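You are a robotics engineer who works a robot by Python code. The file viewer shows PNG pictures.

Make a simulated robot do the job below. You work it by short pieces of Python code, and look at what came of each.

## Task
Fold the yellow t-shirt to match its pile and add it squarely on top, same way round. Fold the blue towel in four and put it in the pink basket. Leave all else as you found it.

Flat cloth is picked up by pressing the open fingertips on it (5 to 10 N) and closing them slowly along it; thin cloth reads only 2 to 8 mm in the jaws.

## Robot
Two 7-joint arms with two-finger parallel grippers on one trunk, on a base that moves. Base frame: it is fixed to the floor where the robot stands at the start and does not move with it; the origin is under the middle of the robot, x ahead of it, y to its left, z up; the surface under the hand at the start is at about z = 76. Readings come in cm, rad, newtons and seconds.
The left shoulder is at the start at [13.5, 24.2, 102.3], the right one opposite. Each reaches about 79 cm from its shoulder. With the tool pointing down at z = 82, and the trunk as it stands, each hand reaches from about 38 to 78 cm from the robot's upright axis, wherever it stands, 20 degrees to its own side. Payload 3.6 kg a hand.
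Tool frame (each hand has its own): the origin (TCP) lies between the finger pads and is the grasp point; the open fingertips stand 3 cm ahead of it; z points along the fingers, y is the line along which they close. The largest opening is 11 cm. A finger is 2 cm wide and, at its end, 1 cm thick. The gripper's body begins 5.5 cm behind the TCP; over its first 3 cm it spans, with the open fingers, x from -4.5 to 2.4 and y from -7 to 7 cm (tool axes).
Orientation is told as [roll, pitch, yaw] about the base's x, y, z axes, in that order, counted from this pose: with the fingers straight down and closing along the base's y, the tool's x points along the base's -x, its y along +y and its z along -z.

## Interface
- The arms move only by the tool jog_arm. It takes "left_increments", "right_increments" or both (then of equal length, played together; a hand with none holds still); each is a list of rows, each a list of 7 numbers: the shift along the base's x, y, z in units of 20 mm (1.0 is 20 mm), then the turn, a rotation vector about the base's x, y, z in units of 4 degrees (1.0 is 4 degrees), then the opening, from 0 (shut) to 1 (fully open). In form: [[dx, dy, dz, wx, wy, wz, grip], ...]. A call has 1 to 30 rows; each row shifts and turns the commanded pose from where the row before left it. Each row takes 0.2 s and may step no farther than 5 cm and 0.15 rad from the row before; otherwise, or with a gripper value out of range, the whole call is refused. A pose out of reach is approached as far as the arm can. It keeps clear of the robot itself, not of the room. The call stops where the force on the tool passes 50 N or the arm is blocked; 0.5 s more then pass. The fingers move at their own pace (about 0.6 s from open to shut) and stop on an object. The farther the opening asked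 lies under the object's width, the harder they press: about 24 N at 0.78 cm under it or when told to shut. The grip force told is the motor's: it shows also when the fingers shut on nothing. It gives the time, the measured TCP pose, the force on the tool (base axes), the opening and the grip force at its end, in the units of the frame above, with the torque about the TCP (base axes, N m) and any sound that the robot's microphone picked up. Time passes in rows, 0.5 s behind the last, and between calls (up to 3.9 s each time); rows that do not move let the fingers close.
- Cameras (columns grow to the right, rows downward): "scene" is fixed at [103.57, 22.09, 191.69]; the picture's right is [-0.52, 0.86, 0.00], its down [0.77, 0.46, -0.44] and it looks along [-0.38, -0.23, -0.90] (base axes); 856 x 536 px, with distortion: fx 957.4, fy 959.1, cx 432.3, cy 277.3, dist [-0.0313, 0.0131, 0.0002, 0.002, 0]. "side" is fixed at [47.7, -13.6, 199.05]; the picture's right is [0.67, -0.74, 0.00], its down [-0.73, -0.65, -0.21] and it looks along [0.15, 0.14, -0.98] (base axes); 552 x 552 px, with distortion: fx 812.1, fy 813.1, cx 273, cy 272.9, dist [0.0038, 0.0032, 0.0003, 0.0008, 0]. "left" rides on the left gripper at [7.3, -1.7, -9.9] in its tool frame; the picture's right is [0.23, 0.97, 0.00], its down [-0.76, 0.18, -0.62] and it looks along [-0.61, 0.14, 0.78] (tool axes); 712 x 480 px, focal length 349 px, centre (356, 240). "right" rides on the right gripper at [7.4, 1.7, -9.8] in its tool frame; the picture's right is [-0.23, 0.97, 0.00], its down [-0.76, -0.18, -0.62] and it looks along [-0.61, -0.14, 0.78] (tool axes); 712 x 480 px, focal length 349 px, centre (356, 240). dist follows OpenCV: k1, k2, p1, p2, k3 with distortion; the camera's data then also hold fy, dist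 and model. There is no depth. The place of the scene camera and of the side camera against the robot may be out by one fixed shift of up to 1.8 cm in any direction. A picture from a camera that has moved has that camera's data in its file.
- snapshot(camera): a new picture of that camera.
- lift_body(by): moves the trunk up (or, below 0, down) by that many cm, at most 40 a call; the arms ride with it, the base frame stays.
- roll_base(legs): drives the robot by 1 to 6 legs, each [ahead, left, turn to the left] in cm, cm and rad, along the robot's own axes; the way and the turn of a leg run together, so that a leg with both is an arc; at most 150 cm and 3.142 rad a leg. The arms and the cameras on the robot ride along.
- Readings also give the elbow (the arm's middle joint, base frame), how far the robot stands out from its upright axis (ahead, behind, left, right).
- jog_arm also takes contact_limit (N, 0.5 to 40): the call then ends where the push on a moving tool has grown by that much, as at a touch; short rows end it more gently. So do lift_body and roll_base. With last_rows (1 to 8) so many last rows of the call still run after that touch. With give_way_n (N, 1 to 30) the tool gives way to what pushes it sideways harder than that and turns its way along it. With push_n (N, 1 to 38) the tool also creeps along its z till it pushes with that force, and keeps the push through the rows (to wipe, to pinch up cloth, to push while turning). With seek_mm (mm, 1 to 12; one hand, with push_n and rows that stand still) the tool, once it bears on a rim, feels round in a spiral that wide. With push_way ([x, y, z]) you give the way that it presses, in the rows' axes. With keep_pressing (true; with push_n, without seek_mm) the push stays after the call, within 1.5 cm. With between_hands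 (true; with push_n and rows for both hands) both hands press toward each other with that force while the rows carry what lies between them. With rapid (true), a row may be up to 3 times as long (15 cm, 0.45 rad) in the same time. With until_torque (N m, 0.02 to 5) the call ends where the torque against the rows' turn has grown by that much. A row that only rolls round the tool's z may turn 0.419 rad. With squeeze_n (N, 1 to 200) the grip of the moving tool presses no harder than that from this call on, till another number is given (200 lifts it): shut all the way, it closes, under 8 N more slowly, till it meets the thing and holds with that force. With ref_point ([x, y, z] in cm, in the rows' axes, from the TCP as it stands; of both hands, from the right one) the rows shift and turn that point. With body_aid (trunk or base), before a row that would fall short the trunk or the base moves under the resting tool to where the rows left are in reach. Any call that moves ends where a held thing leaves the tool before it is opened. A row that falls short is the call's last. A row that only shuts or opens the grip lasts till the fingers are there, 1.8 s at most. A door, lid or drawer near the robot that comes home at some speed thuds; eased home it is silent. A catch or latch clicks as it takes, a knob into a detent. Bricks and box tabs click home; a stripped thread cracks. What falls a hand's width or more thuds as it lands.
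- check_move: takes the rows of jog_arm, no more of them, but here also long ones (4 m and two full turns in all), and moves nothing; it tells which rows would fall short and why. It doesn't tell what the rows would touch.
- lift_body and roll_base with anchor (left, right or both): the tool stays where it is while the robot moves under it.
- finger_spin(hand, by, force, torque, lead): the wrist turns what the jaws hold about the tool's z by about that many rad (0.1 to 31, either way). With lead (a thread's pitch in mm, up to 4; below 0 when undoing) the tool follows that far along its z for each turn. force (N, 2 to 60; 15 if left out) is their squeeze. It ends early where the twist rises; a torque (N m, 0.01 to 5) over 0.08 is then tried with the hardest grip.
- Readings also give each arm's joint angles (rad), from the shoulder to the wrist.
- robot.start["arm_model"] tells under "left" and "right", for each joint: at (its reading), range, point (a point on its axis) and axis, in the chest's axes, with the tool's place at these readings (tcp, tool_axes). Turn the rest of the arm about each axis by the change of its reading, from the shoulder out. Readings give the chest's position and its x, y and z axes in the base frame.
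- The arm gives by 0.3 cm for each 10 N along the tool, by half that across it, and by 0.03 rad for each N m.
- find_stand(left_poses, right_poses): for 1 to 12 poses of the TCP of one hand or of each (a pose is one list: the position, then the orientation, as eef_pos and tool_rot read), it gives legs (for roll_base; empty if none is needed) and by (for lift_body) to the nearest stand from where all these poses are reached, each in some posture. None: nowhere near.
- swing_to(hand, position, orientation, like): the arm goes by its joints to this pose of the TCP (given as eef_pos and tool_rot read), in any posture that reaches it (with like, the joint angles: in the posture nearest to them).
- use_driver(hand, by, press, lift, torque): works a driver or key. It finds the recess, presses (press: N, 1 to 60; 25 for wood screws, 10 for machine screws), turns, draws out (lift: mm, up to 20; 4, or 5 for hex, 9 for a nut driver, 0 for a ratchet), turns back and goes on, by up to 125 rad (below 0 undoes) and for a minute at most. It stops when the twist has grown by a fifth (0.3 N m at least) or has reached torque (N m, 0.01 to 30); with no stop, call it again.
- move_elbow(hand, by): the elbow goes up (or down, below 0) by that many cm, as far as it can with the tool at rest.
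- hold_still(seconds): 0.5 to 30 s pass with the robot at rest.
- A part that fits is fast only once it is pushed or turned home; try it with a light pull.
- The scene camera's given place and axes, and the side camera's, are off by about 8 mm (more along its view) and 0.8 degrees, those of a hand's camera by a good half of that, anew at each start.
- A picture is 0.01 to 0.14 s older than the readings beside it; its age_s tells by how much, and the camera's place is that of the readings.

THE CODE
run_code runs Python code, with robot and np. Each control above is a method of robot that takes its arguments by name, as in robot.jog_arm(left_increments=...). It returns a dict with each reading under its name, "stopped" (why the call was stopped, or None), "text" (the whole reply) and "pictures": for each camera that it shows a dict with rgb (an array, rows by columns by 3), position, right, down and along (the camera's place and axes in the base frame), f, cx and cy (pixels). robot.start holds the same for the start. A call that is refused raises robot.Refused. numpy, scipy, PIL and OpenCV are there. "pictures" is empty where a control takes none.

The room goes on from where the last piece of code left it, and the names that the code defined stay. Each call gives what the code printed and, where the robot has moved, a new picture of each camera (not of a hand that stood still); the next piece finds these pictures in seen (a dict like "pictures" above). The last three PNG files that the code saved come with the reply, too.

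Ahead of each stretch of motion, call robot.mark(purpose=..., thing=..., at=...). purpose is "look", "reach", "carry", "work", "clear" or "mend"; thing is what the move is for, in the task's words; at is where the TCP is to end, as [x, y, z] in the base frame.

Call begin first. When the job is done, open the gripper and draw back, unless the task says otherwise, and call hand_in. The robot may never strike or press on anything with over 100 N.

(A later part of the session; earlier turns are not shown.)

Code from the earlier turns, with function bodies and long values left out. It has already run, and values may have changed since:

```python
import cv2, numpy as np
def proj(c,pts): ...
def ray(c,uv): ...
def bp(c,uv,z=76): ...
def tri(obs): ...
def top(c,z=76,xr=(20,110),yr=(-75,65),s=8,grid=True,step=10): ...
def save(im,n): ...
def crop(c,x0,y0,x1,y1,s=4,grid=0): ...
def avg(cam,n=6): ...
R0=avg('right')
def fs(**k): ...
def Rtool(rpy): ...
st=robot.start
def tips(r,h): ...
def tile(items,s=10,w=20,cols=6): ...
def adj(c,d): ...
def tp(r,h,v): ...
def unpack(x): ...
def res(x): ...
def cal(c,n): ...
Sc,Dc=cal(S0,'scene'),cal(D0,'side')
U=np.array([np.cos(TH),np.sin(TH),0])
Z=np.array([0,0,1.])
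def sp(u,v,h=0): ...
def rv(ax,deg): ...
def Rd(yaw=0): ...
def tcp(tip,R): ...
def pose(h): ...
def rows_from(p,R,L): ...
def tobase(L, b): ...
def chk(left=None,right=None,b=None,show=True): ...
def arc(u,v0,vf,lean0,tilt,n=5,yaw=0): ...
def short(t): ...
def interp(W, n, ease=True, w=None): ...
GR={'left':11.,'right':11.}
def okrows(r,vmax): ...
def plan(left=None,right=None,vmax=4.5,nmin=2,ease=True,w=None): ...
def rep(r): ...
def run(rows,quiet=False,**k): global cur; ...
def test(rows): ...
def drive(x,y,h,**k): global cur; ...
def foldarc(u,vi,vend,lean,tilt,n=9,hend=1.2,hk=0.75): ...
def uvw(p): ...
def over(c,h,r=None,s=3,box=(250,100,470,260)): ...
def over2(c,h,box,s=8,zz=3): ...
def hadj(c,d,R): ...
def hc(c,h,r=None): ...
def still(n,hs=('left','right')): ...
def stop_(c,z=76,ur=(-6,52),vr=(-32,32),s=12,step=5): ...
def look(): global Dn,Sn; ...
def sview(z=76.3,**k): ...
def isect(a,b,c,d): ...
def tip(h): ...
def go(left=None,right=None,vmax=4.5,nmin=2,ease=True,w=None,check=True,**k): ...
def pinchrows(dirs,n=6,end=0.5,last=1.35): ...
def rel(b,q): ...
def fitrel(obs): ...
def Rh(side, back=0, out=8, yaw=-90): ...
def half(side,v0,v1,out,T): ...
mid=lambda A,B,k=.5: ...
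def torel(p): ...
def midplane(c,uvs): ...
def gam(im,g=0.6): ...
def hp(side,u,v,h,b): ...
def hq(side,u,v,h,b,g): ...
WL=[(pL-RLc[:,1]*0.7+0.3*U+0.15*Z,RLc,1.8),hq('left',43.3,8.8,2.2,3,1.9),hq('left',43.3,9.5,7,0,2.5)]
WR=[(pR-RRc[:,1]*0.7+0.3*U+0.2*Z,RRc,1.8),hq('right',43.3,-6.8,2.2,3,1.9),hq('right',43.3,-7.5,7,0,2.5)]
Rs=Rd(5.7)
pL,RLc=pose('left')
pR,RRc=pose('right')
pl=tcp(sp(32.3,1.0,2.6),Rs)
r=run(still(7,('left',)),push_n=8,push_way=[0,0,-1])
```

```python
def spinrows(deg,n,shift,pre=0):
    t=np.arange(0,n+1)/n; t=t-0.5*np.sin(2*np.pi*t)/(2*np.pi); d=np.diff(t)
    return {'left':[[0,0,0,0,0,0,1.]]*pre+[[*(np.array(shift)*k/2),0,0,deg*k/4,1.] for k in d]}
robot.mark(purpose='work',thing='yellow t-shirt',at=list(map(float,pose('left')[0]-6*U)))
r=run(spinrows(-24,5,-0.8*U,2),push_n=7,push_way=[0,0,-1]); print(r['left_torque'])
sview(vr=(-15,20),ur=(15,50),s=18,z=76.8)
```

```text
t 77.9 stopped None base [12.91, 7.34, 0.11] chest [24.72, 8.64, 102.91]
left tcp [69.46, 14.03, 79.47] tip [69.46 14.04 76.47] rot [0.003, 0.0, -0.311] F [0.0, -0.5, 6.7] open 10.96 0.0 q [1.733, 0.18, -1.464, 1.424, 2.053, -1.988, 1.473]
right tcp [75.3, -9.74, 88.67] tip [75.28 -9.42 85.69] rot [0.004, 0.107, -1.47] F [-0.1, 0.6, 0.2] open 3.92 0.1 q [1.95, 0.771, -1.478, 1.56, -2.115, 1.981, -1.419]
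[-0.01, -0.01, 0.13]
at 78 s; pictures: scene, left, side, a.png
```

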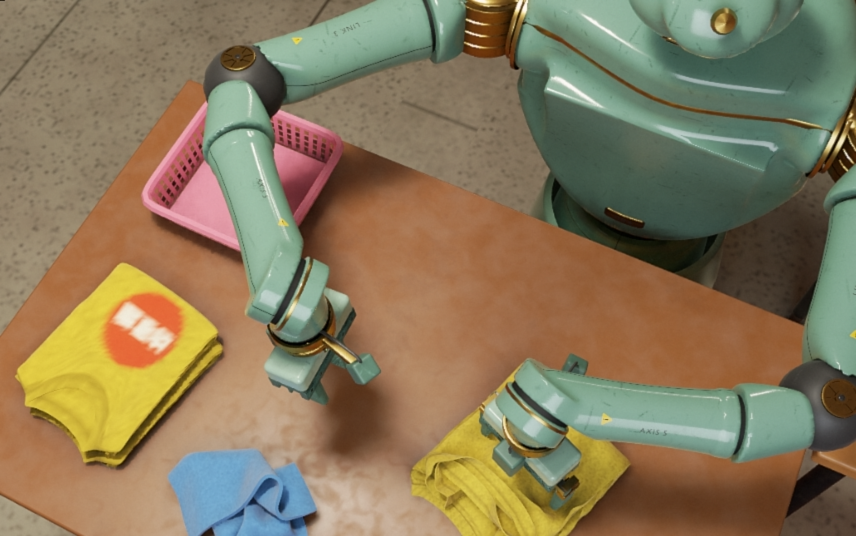

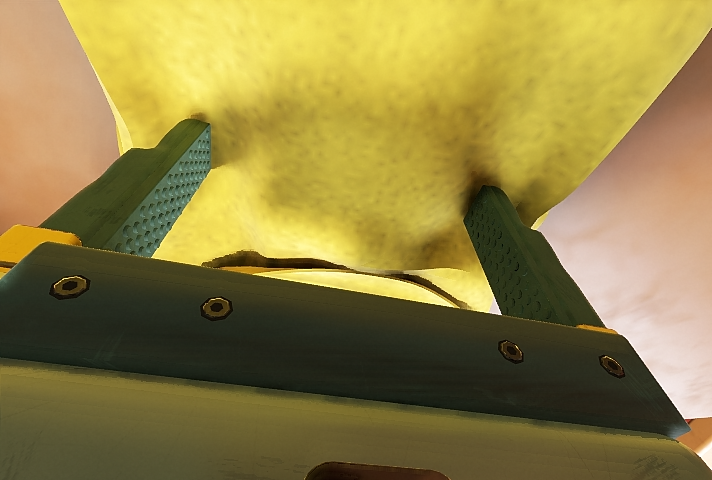

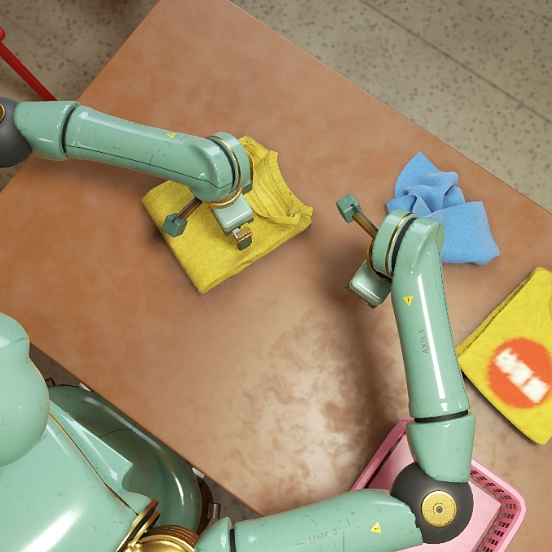

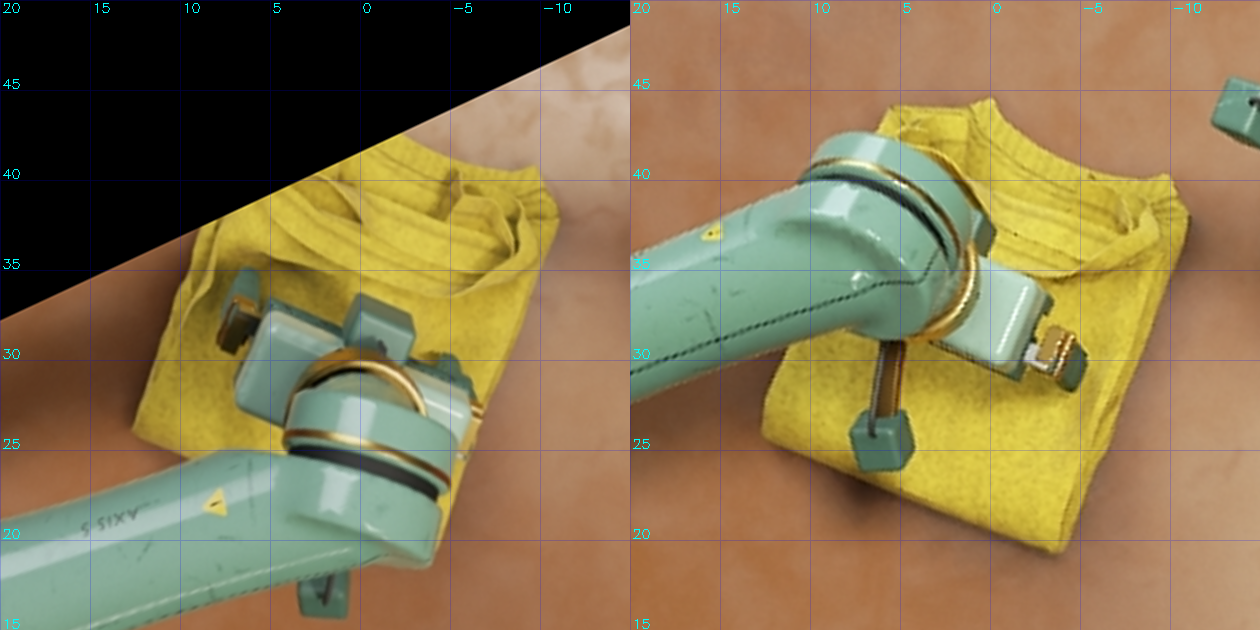

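```python
rows=spinrows(-156.5,30,-5*U); test(rows)
r=run(rows,push_n=7,push_way=[0,0,-1]); print(r['left_torque'])
sview(vr=(-15,20),ur=(10,45),s=18,z=76.8)
```

```text
30 every row is in reach
t 84.6 stopped None base [12.91, 7.35, 0.11] chest [24.73, 8.63, 102.91]
left tcp [64.49, 13.53, 79.49] tip [64.5  13.52 76.49] rot [0.003, 0.004, -3.046] F [-0.4, 1.0, 7.2] open 10.95 0.1 q [1.482, 0.182, -1.185, 1.662, 2.08, -2.409, -0.901]
right tcp [75.31, -9.74, 88.68] tip [75.29 -9.42 85.7 ] rot [0.004, 0.107, -1.47] F [-0.1, 0.5, 0.1] open 3.92 0.1 q [1.95, 0.771, -1.478, 1.56, -2.115, 1.981, -1.419]
[0.02, -0.02, 0.15]
at 85 s; pictures: scene, left, side, a.png
```

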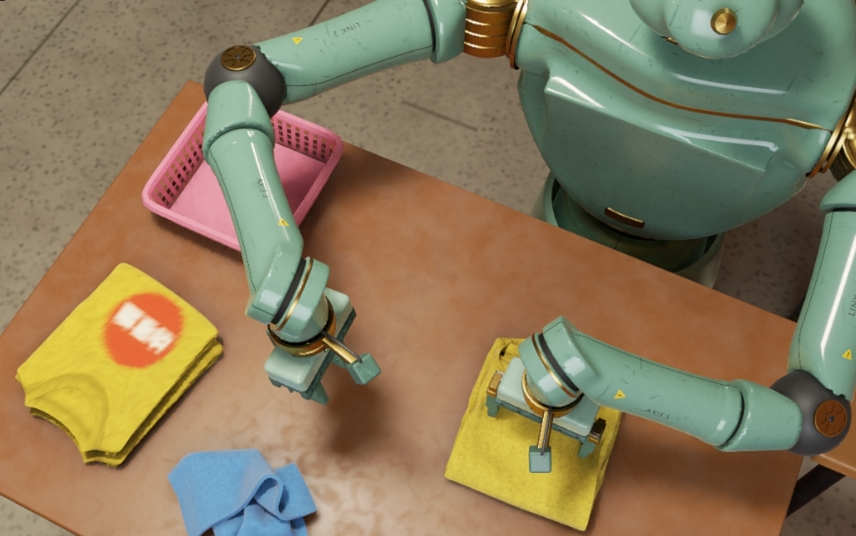

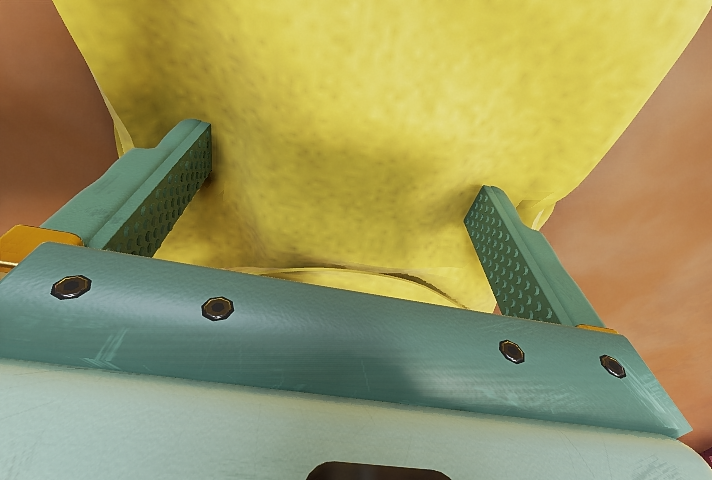

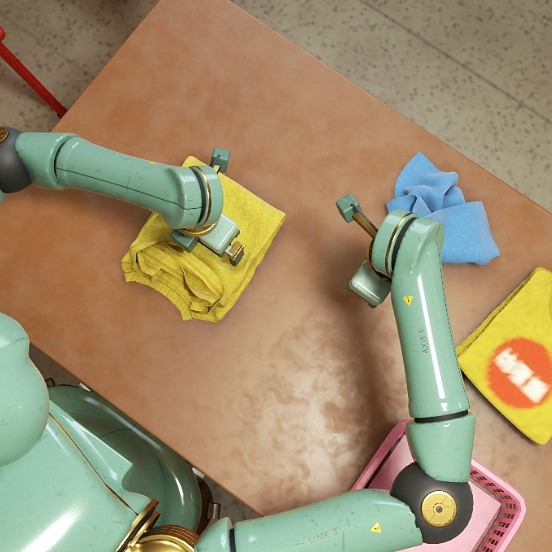

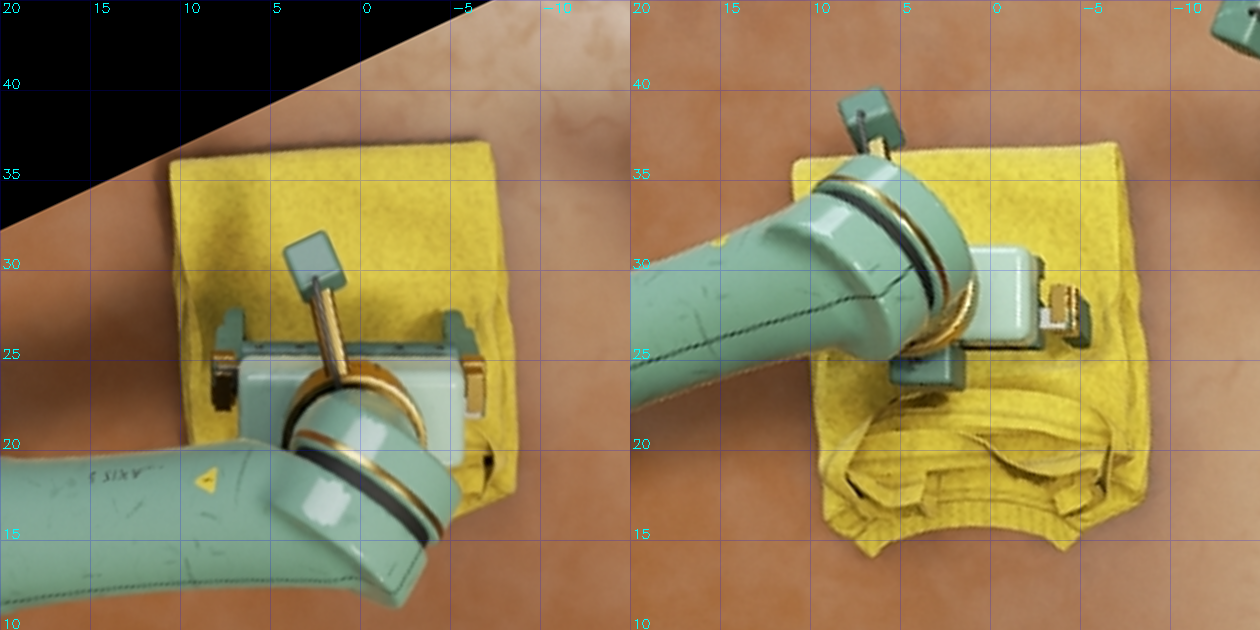

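```python
c=hc(R0,'right',st)
save(crop(c,0,40,340,330,3,20),'a.png')
for z in(0,2.5): print('runner end',bp(c,[(237,65),(241,73),(225,88),(110,168)],z))
save(np.hstack([crop(Sc,130,80,360,280,3,20)[:480],crop(Dc,320,392,552,552,3,20)]),'b.png')
save(top(Sc,z=81.5,xr=(38,72),yr=(-56,-20),s=16,step=5),'c.png')
```

```text
runner end [[  46.47  -52.31    0.  ]
 [  48.63  -52.11    0.  ]
 [  51.32  -58.33    0.  ]
 [  66.13 -107.36    0.  ]]
runner end [[  46.1   -51.44    2.5 ]
 [  48.22  -51.24    2.5 ]
 [  50.84  -57.31    2.5 ]
 [  65.3  -105.19    2.5 ]]
at 85 s; pictures: a.png, b.png, c.png
```

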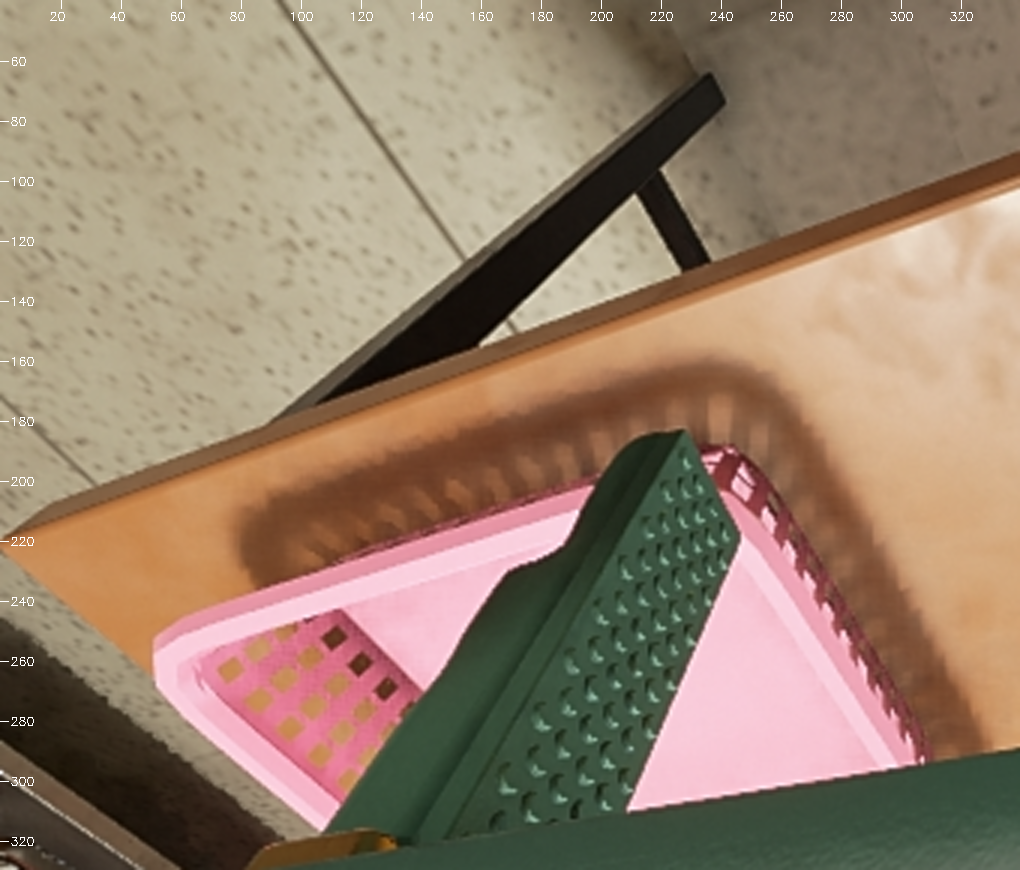

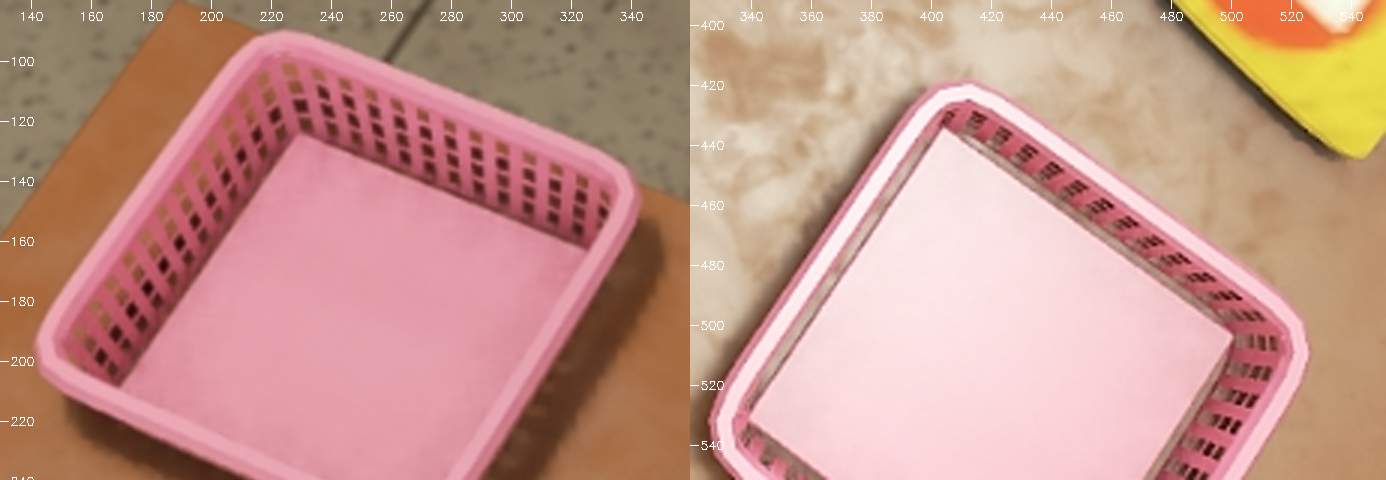

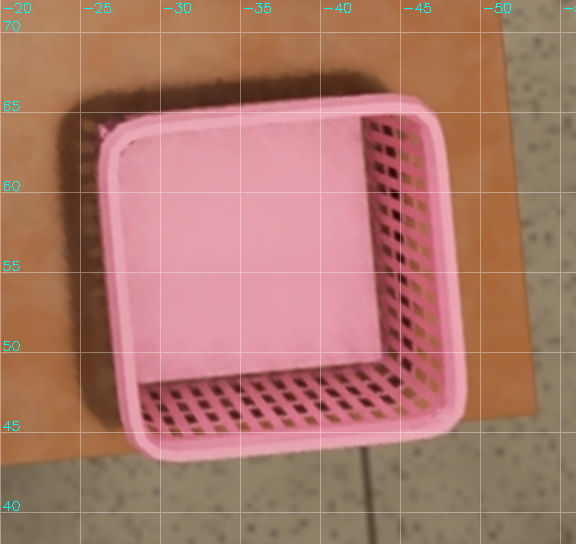

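```python
print(tri([(Sc,(146.5,197)),(Dc,(521.5,506))]),tri([(Sc,(338.5,144)),(Dc,(331,536))]),tri([(Sc,(270,254)),(Dc,(407,423.5))]))
print('floor',bp(Dc,[(404,434),(500.5,504),(339,531)],76.3),bp(Sc,[(229,124)],76.3))
PH=-3.8; PU=rv(Z,PH)@[1,0,0]; PV=rv(Z,PH)@[0,1,0]; PN=np.array([73.9,-35.55,79.8])
def pp(a,b,h): return PN+a*PU+b*PV+h*Z
def Rp(side,back,out=8): return rv(Z,PH-5.7)@Rh(side,back,out)
def lay(side,pts,sep=7.1):
    s=1 if side=='left' else -1
    return [(tcp(pp(a,s*sep,h),Rp(side,b)),Rp(side,b),0) for a,h,b in pts]
pts=[(10,26,-20),(23,25,-35),(22,18,-35),(15,12,-32),(8,6,-28),(2,2,-22),(-2,2,-8),(-2,9,-8)]
for b in[(17,-32,0),(17,-32,-0.05),(16,-32,-0.05)]:
    print(b,short(chk(left=lay('left',pts),right=lay('right',pts),b=b,show=False)))
```

```text
(array([ 64.74, -46.59,  81.14]), [0.07660637160860084, 0.07660637160860212]) (array([ 44.08, -29.3 ,  80.6 ]), [0.0853042493285997, 0.08530424932860355]) (array([ 63.02, -27.53,  80.37]), [0.04352681418781265, 0.04352681418780271])
floor [[ 62.11 -28.65  76.3 ]
 [ 63.7  -45.52  76.3 ]
 [ 45.3  -30.33  76.3 ]] [[ 46.99 -46.93  76.3 ]]
(17, -32, 0) [('left hand', 'row 2 ', 'the arm is stretched', '0.3')]
(17, -32, -0.05) OK
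(16, -32, -0.05) OK
at 86 s; pictures: scene, side
```

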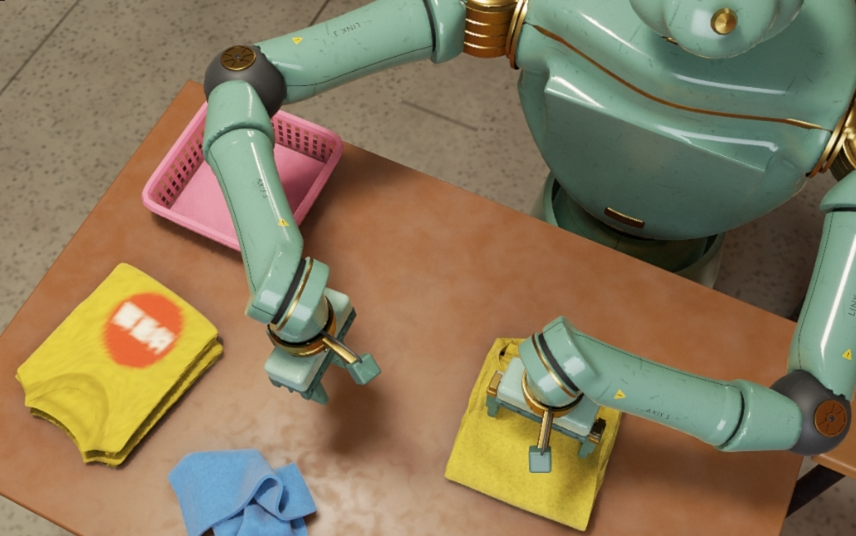

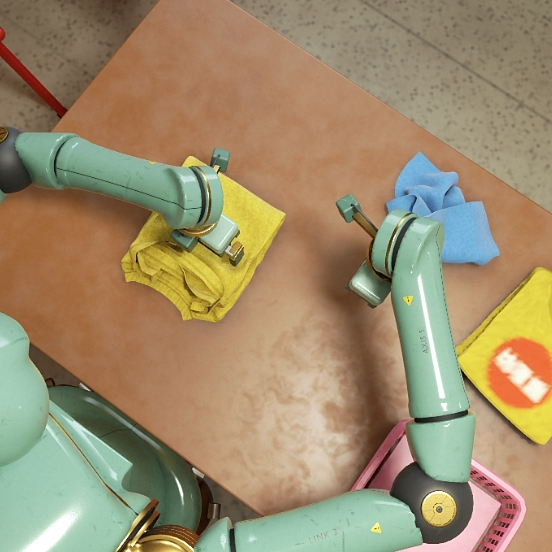

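```python
RL=rv(Z,3)@Rh('left',6,8); RR=rv(Z,3)@Rh('right',6,8)
pL,RLc=pose('left'); pR,RRc=pose('right')
pl=tcp(sp(35.2,8.9,4),RL); pr=tcp(sp(36.3,-5.3,4.3),RR)
robot.mark(purpose='reach',thing='yellow t-shirt',at=list(map(float,pl-3.2*Z)))
go(left=[(pL+3*Z,RLc,11),((pL+pl)/2+np.array([0,2.5,4.5]),mid(RLc,RL,.55),6),(pl,RL,3.6)],right=[(pR+np.array([0,1,0.]),RRc,3.8),(pR+np.array([0.3,5,-1.]),mid(RRc,RR),3.6),(pr,RR,3.6)],w=np.array([0.7,2.2,2]))
sview(vr=(-15,20),ur=(10,45),s=18,z=76.8)
```

```text
22 every row is in reach
t 90.9 stopped None base [12.91, 7.34, 0.11] chest [24.84, 8.63, 102.8]
left tcp [72.61, 22.83, 82.35] tip [72.35 22.35 79.4 ] rot [-0.11, -0.145, -1.408] F [-0.2, -0.1, 0.2] open 3.58 0.0 q [1.721, 0.386, -1.316, 1.353, 2.215, -2.028, 0.106]
right tcp [75.27, 7.91, 82.92] tip [74.91  8.25 79.96] rot [-0.105, 0.131, -1.434] F [-0.1, 0.5, 0.5] open 3.61 0.0 q [1.834, 0.269, -1.471, 1.206, -2.126, 1.936, -1.302]
at 91 s; pictures: scene, right, left, side, a.png
```

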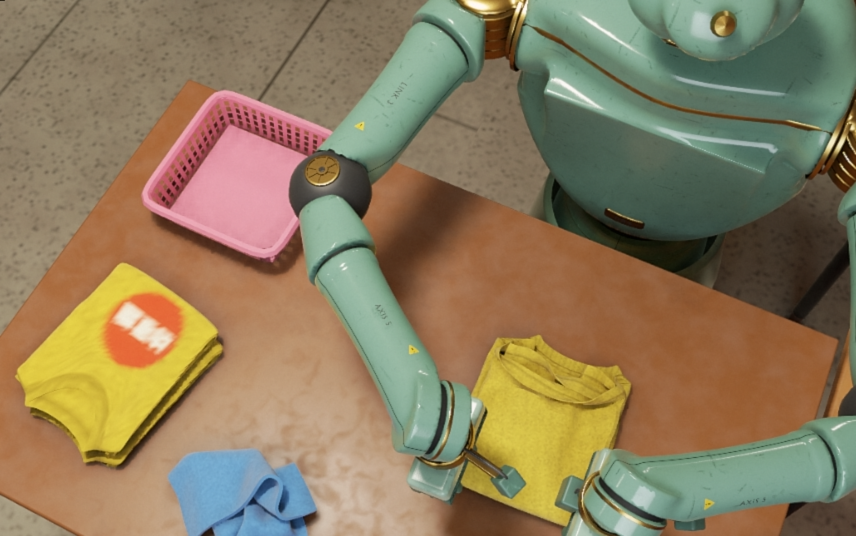

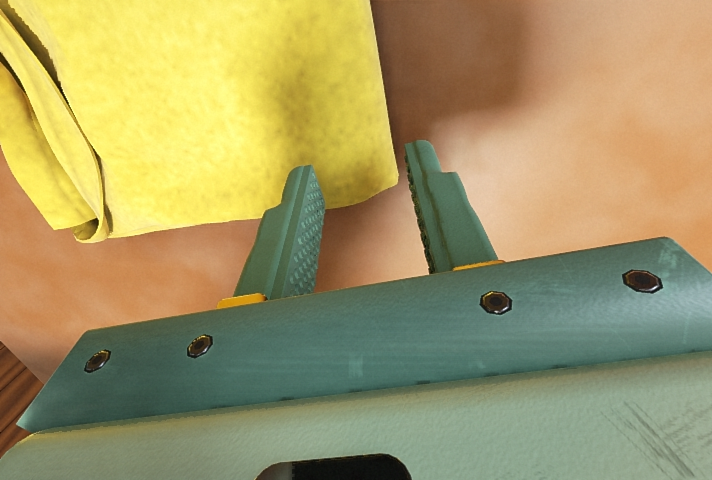

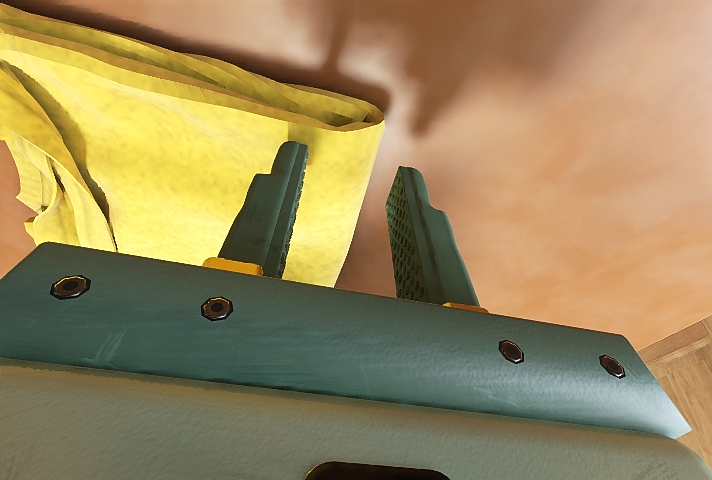

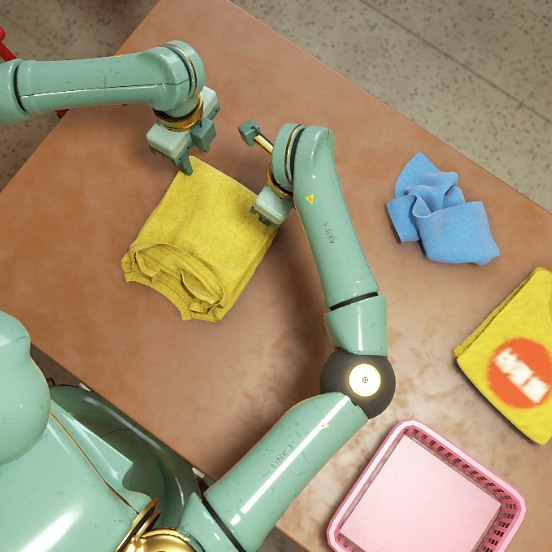

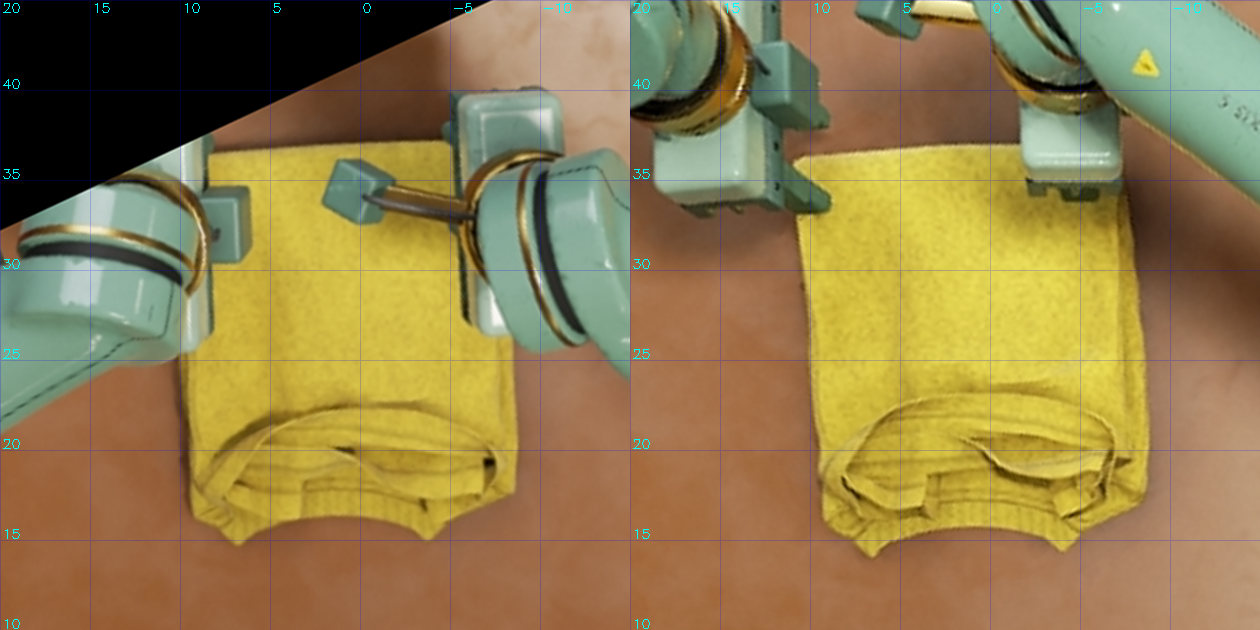

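```python
cr,cl=hc(seen['right'],'right'),hc(seen['left'],'left')
print('R',uvw(bp(cr,[(398,180),(384,90),(335,208)],77.2)),'L',uvw(bp(cl,[(384,118),(360,210),(290,110)],76.7)))
print(uvw(tip('left')),uvw(tip('right')))
```

```text
R [[37.56 -6.87  1.5 ]
 [37.42 -2.68  1.5 ]
 [34.1  -8.05  1.5 ]] L [[35.9  10.52  1.  ]
 [36.41  5.08  1.  ]
 [31.85  9.45  1.  ]]
[[35.22  8.94  3.7 ]] [[36.35 -5.34  4.26]]
at 91 s; pictures: none, as the robot has not moved
```

```python
pl=tcp(sp(34.95,8.7,1.2),RL); pr=tcp(sp(36.4,-5.4,1.6),RR)
U3=rv(Z,3)@U
go(left=[(pl,RL,3.6)],right=[(pr,RR,3.6)],nmin=4,quiet=True)
r=run(still(6),push_n=7,push_way=[0,0,-1])
a,b_=r['pictures']['left'],r['pictures']['right']
save(np.hstack([gam(crop(a,255,90,455,260,3),.8),gam(crop(b_,255,90,455,260,3),.8)]),'b.png')
print(uvw(tip('left')),uvw(tip('right')),r['left_torque'],r['right_torque'])
```

```text
4 every row is in reach
t 93.6 stopped None base [12.91, 7.34, 0.11] chest [24.76, 8.62, 102.84]
left tcp [72.27, 22.54, 79.19] tip [72.03 22.08 76.24] rot [-0.103, -0.141, -1.41] F [0.9, -0.3, 5.6] open 3.55 0.0 q [1.655, 0.38, -1.316, 1.358, 2.124, -1.972, 0.073]
right tcp [75.34, 7.92, 79.65] tip [74.95  8.29 76.7 ] rot [-0.112, 0.14, -1.434] F [-0.4, -0.1, 5.7] open 3.64 0.4 q [1.773, 0.264, -1.478, 1.183, -2.131, 1.873, -1.297]
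Traceback (most recent call last):
  File "code49", line 6, in <module>
    a,b_=r['pictures']['left'],r['pictures']['right']
         ~~~~~~~~~~~~~^^^^^^^^
KeyError: 'left'
at 94 s; pictures: scene, right, left, side
```

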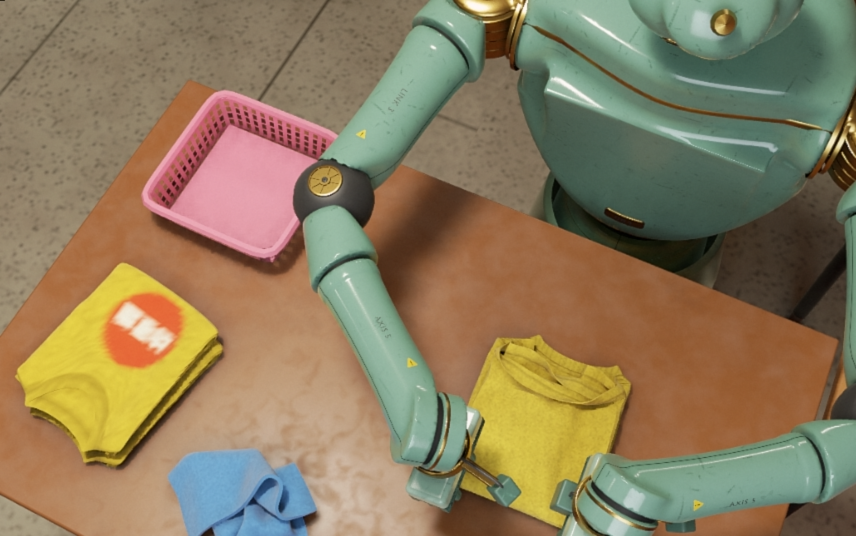

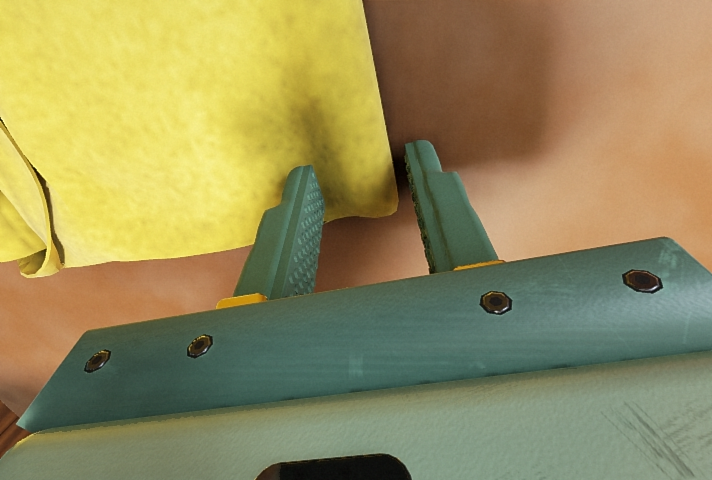

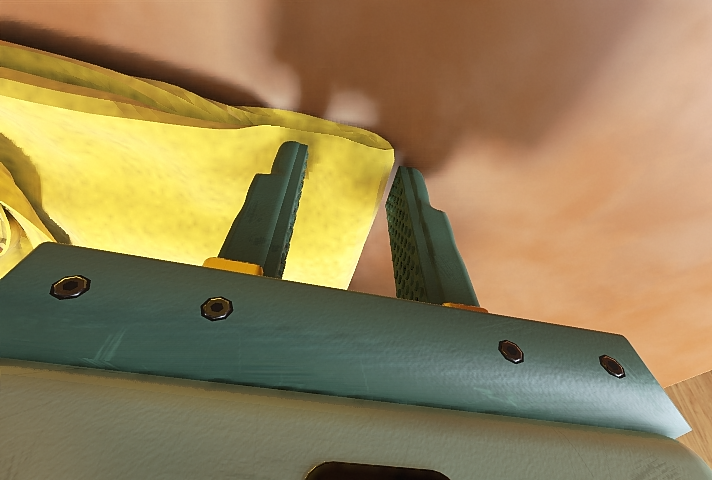

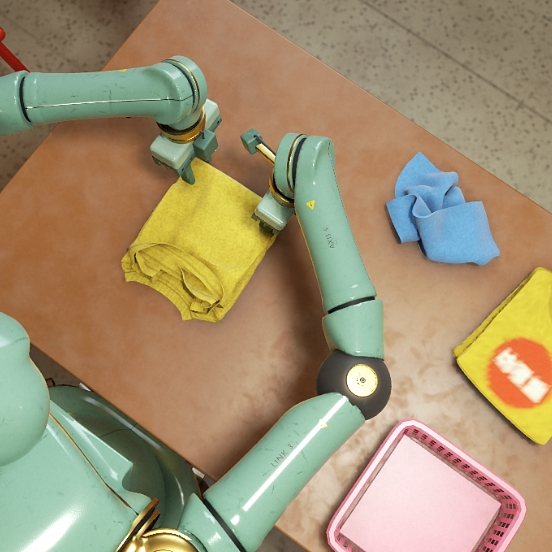

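```python
robot.mark(purpose='reach',thing='yellow t-shirt',at=list(map(float,pose('left')[0]-1.3*U3)))
r=run(pinchrows({'left':-U3*1.1,'right':-U3*1.1},last=1.8,end=1.0),push_n=7,push_way=[0,0,-1],squeeze_n=22)
a,b_=avg('left',3),avg('right',3)
save(np.hstack([gam(crop(a,255,90,455,260,3),.8),gam(crop(b_,255,90,455,260,3),.8)]),'b.png')
print(uvw(tip('left')),uvw(tip('right')))
```

```text
t 95.5 stopped None base [12.91, 7.35, 0.11] chest [24.79, 8.63, 102.82]
left tcp [70.85, 22.24, 79.23] tip [70.63 21.78 76.27] rot [-0.098, -0.139, -1.402] F [1.9, -0.8, 6.5] open 0.7 13.8 q [1.653, 0.41, -1.328, 1.445, 2.122, -1.96, 0.133]
right tcp [73.98, 7.69, 79.8] tip [73.61  8.07 76.85] rot [-0.104, 0.143, -1.433] F [1.1, 1.9, 5.9] open 0.75 14.4 q [1.765, 0.304, -1.468, 1.283, -2.136, 1.868, -1.237]
[[33.44  8.54  0.57]] [[35.05 -5.4   1.15]]
at 96 s; pictures: scene, right, left, side, b.png
```

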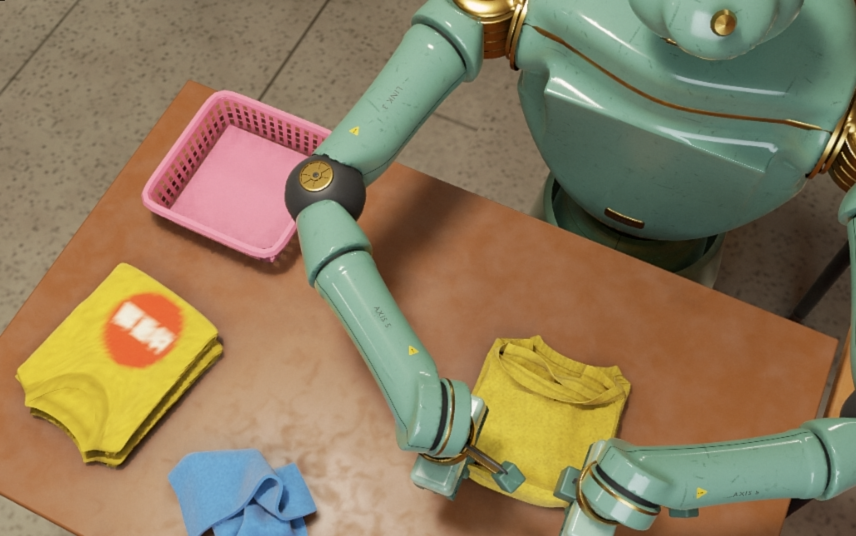

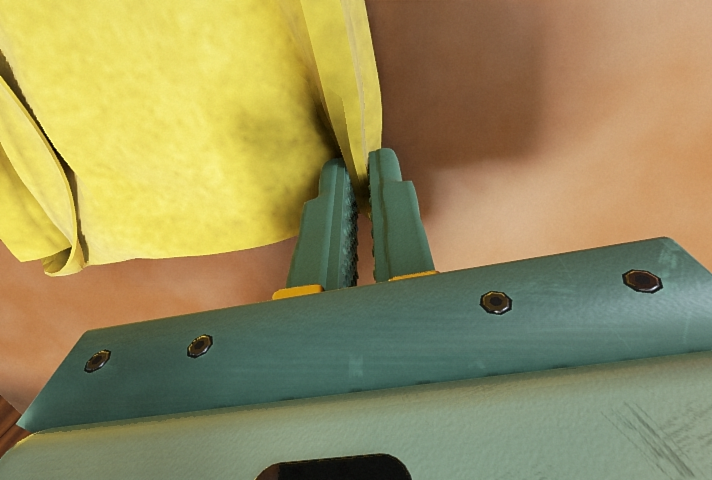

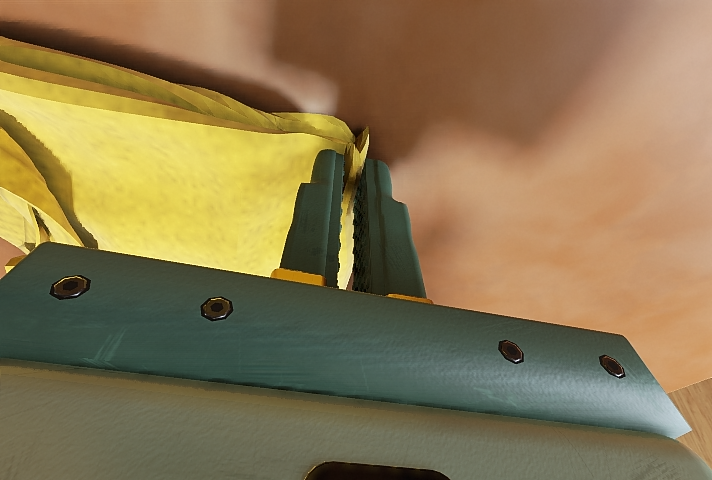

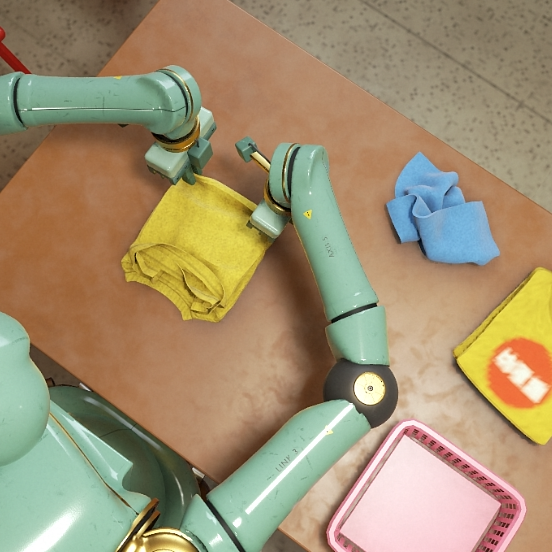

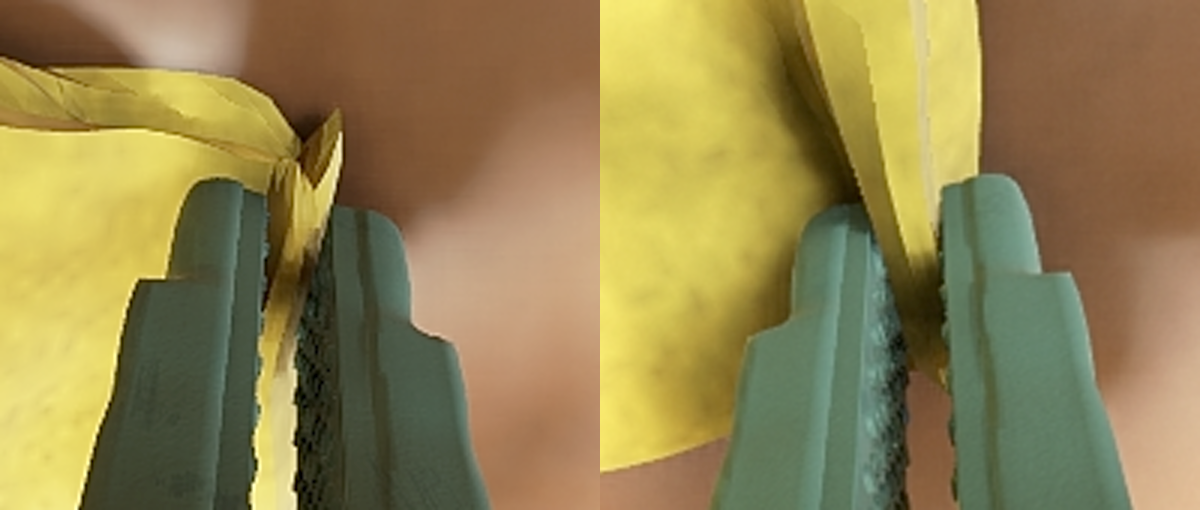

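```python
TL0,TR0=tip('left'),tip('right'); M0=(TL0+TR0)/2; HD0=8.7
def carrier(m,hd,back,g=0):
    Q=rv(Z,hd-HD0); out={}
    for side,T in(('left',TL0),('right',TR0)):
        R=rv(Z,hd-5.7)@Rh(side,back,8); out[side]=(tcp(np.array(m)+Q@(T-M0),R),R,g)
    return out
def go2(L,**k): return go(left=[a['left'] for a in L],right=[a['right'] for a in L],**k)
robot.mark(purpose='carry',thing='yellow t-shirt',at=list(map(float,pp(2,7,5))))
go2([carrier(M0-0.7*U3+3*Z,8.7,5),carrier(M0-3*U3+13*Z,8.3,-2),carrier(M0-2*U3+28*Z,7.3,-15)],vmax=3)
```

```text
15 every row is in reach
t 99.2 stopped None base [12.91, 7.34, 0.11] chest [24.83, 8.67, 102.81]
left tcp [68.07, 21.9, 106.78] tip [ 68.86  21.58 103.9 ] rot [0.256, -0.133, -1.483] F [-0.1, -0.6, -0.4] open 0.68 13.2 q [2.246, 0.454, -1.293, 1.604, 2.492, -2.197, 0.412]
right tcp [70.76, 7.22, 107.36] tip [ 71.46   7.73 104.49] rot [0.26, 0.136, -1.408] F [-0.4, 1.1, -0.3] open 0.7 12.8 q [2.292, 0.377, -1.354, 1.499, -2.126, 2.117, -1.157]
at 99 s; pictures: scene, right, left, side
```

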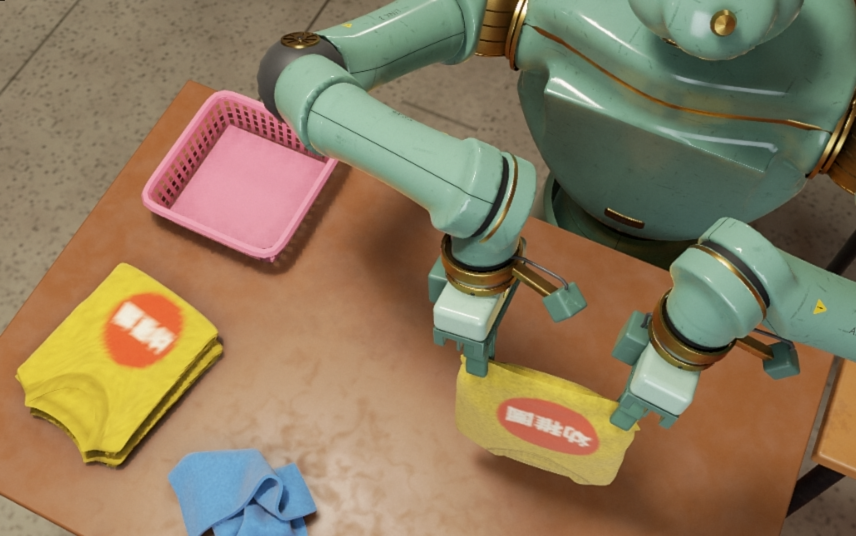

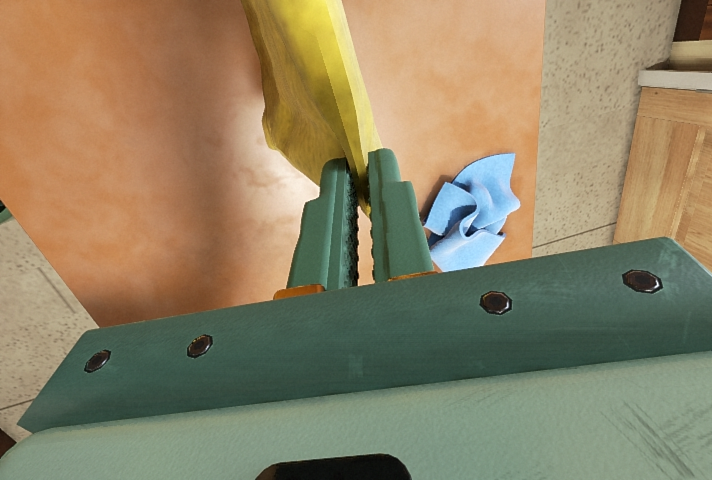

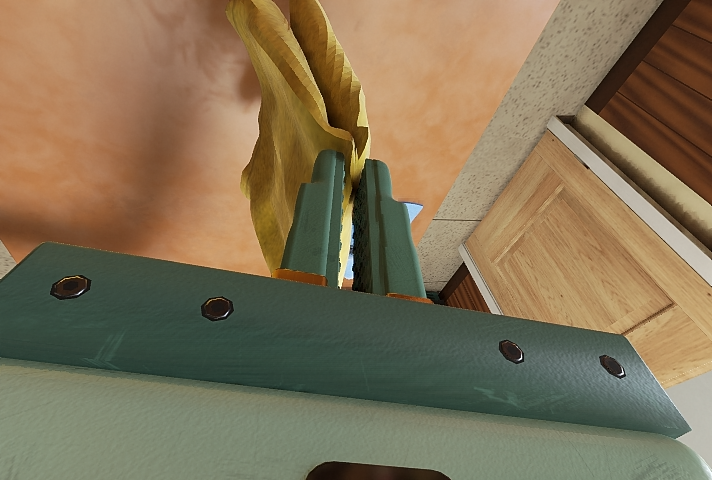

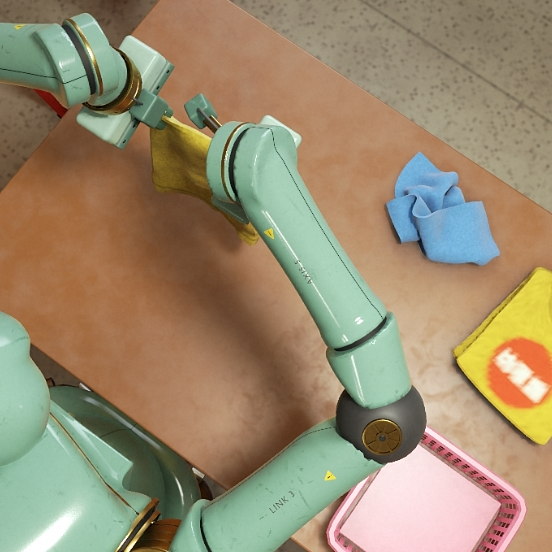

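```python
drive(16.6,-32,-0.05)
m=(tip('left')+tip('right'))/2; print(m)
go2([carrier(pp(12,0,24),PH,-27),carrier(pp(23.0,0,22),PH,-36)],vmax=2.5)
```

```text
t 102.8 stopped None base [16.3, -31.8, -0.067] chest [27.99, -32.6, 102.82]
left tcp [72.86, -26.93, 106.83] tip [ 73.59 -27.38 103.95] rot [0.257, -0.133, -1.653] F [0.1, -0.2, -0.4] open 0.68 13.3 q [2.248, 0.454, -1.293, 1.604, 2.492, -2.197, 0.412]
right tcp [72.98, -41.85, 107.39] tip [ 73.75 -41.46 104.52] rot [0.26, 0.136, -1.579] F [-0.5, 0.6, -0.4] open 0.7 13.0 q [2.293, 0.377, -1.353, 1.501, -2.124, 2.119, -1.155]
[ 73.67 -34.42 104.24]
14 every row is in reach
t 106.3 stopped None base [16.3, -31.8, -0.067] chest [28.01, -32.58, 102.82]
left tcp [95.17, -29.47, 103.9] tip [ 96.88 -30.   101.49] rot [0.632, -0.112, -1.721] F [-0.1, -0.1, -0.2] open 0.66 13.1 q [2.044, 0.07, -1.094, 0.728, 1.562, -1.679, -0.508]
right tcp [95.07, -44.34, 104.46] tip [ 96.83 -44.05 102.05] rot [0.63, 0.112, -1.558] F [-0.3, -0.2, -0.3] open 0.68 13.1 q [2.161, 0.019, -1.389, 0.559, -2.236, 1.525, -1.501]
at 106 s; pictures: scene, right, left, side
```

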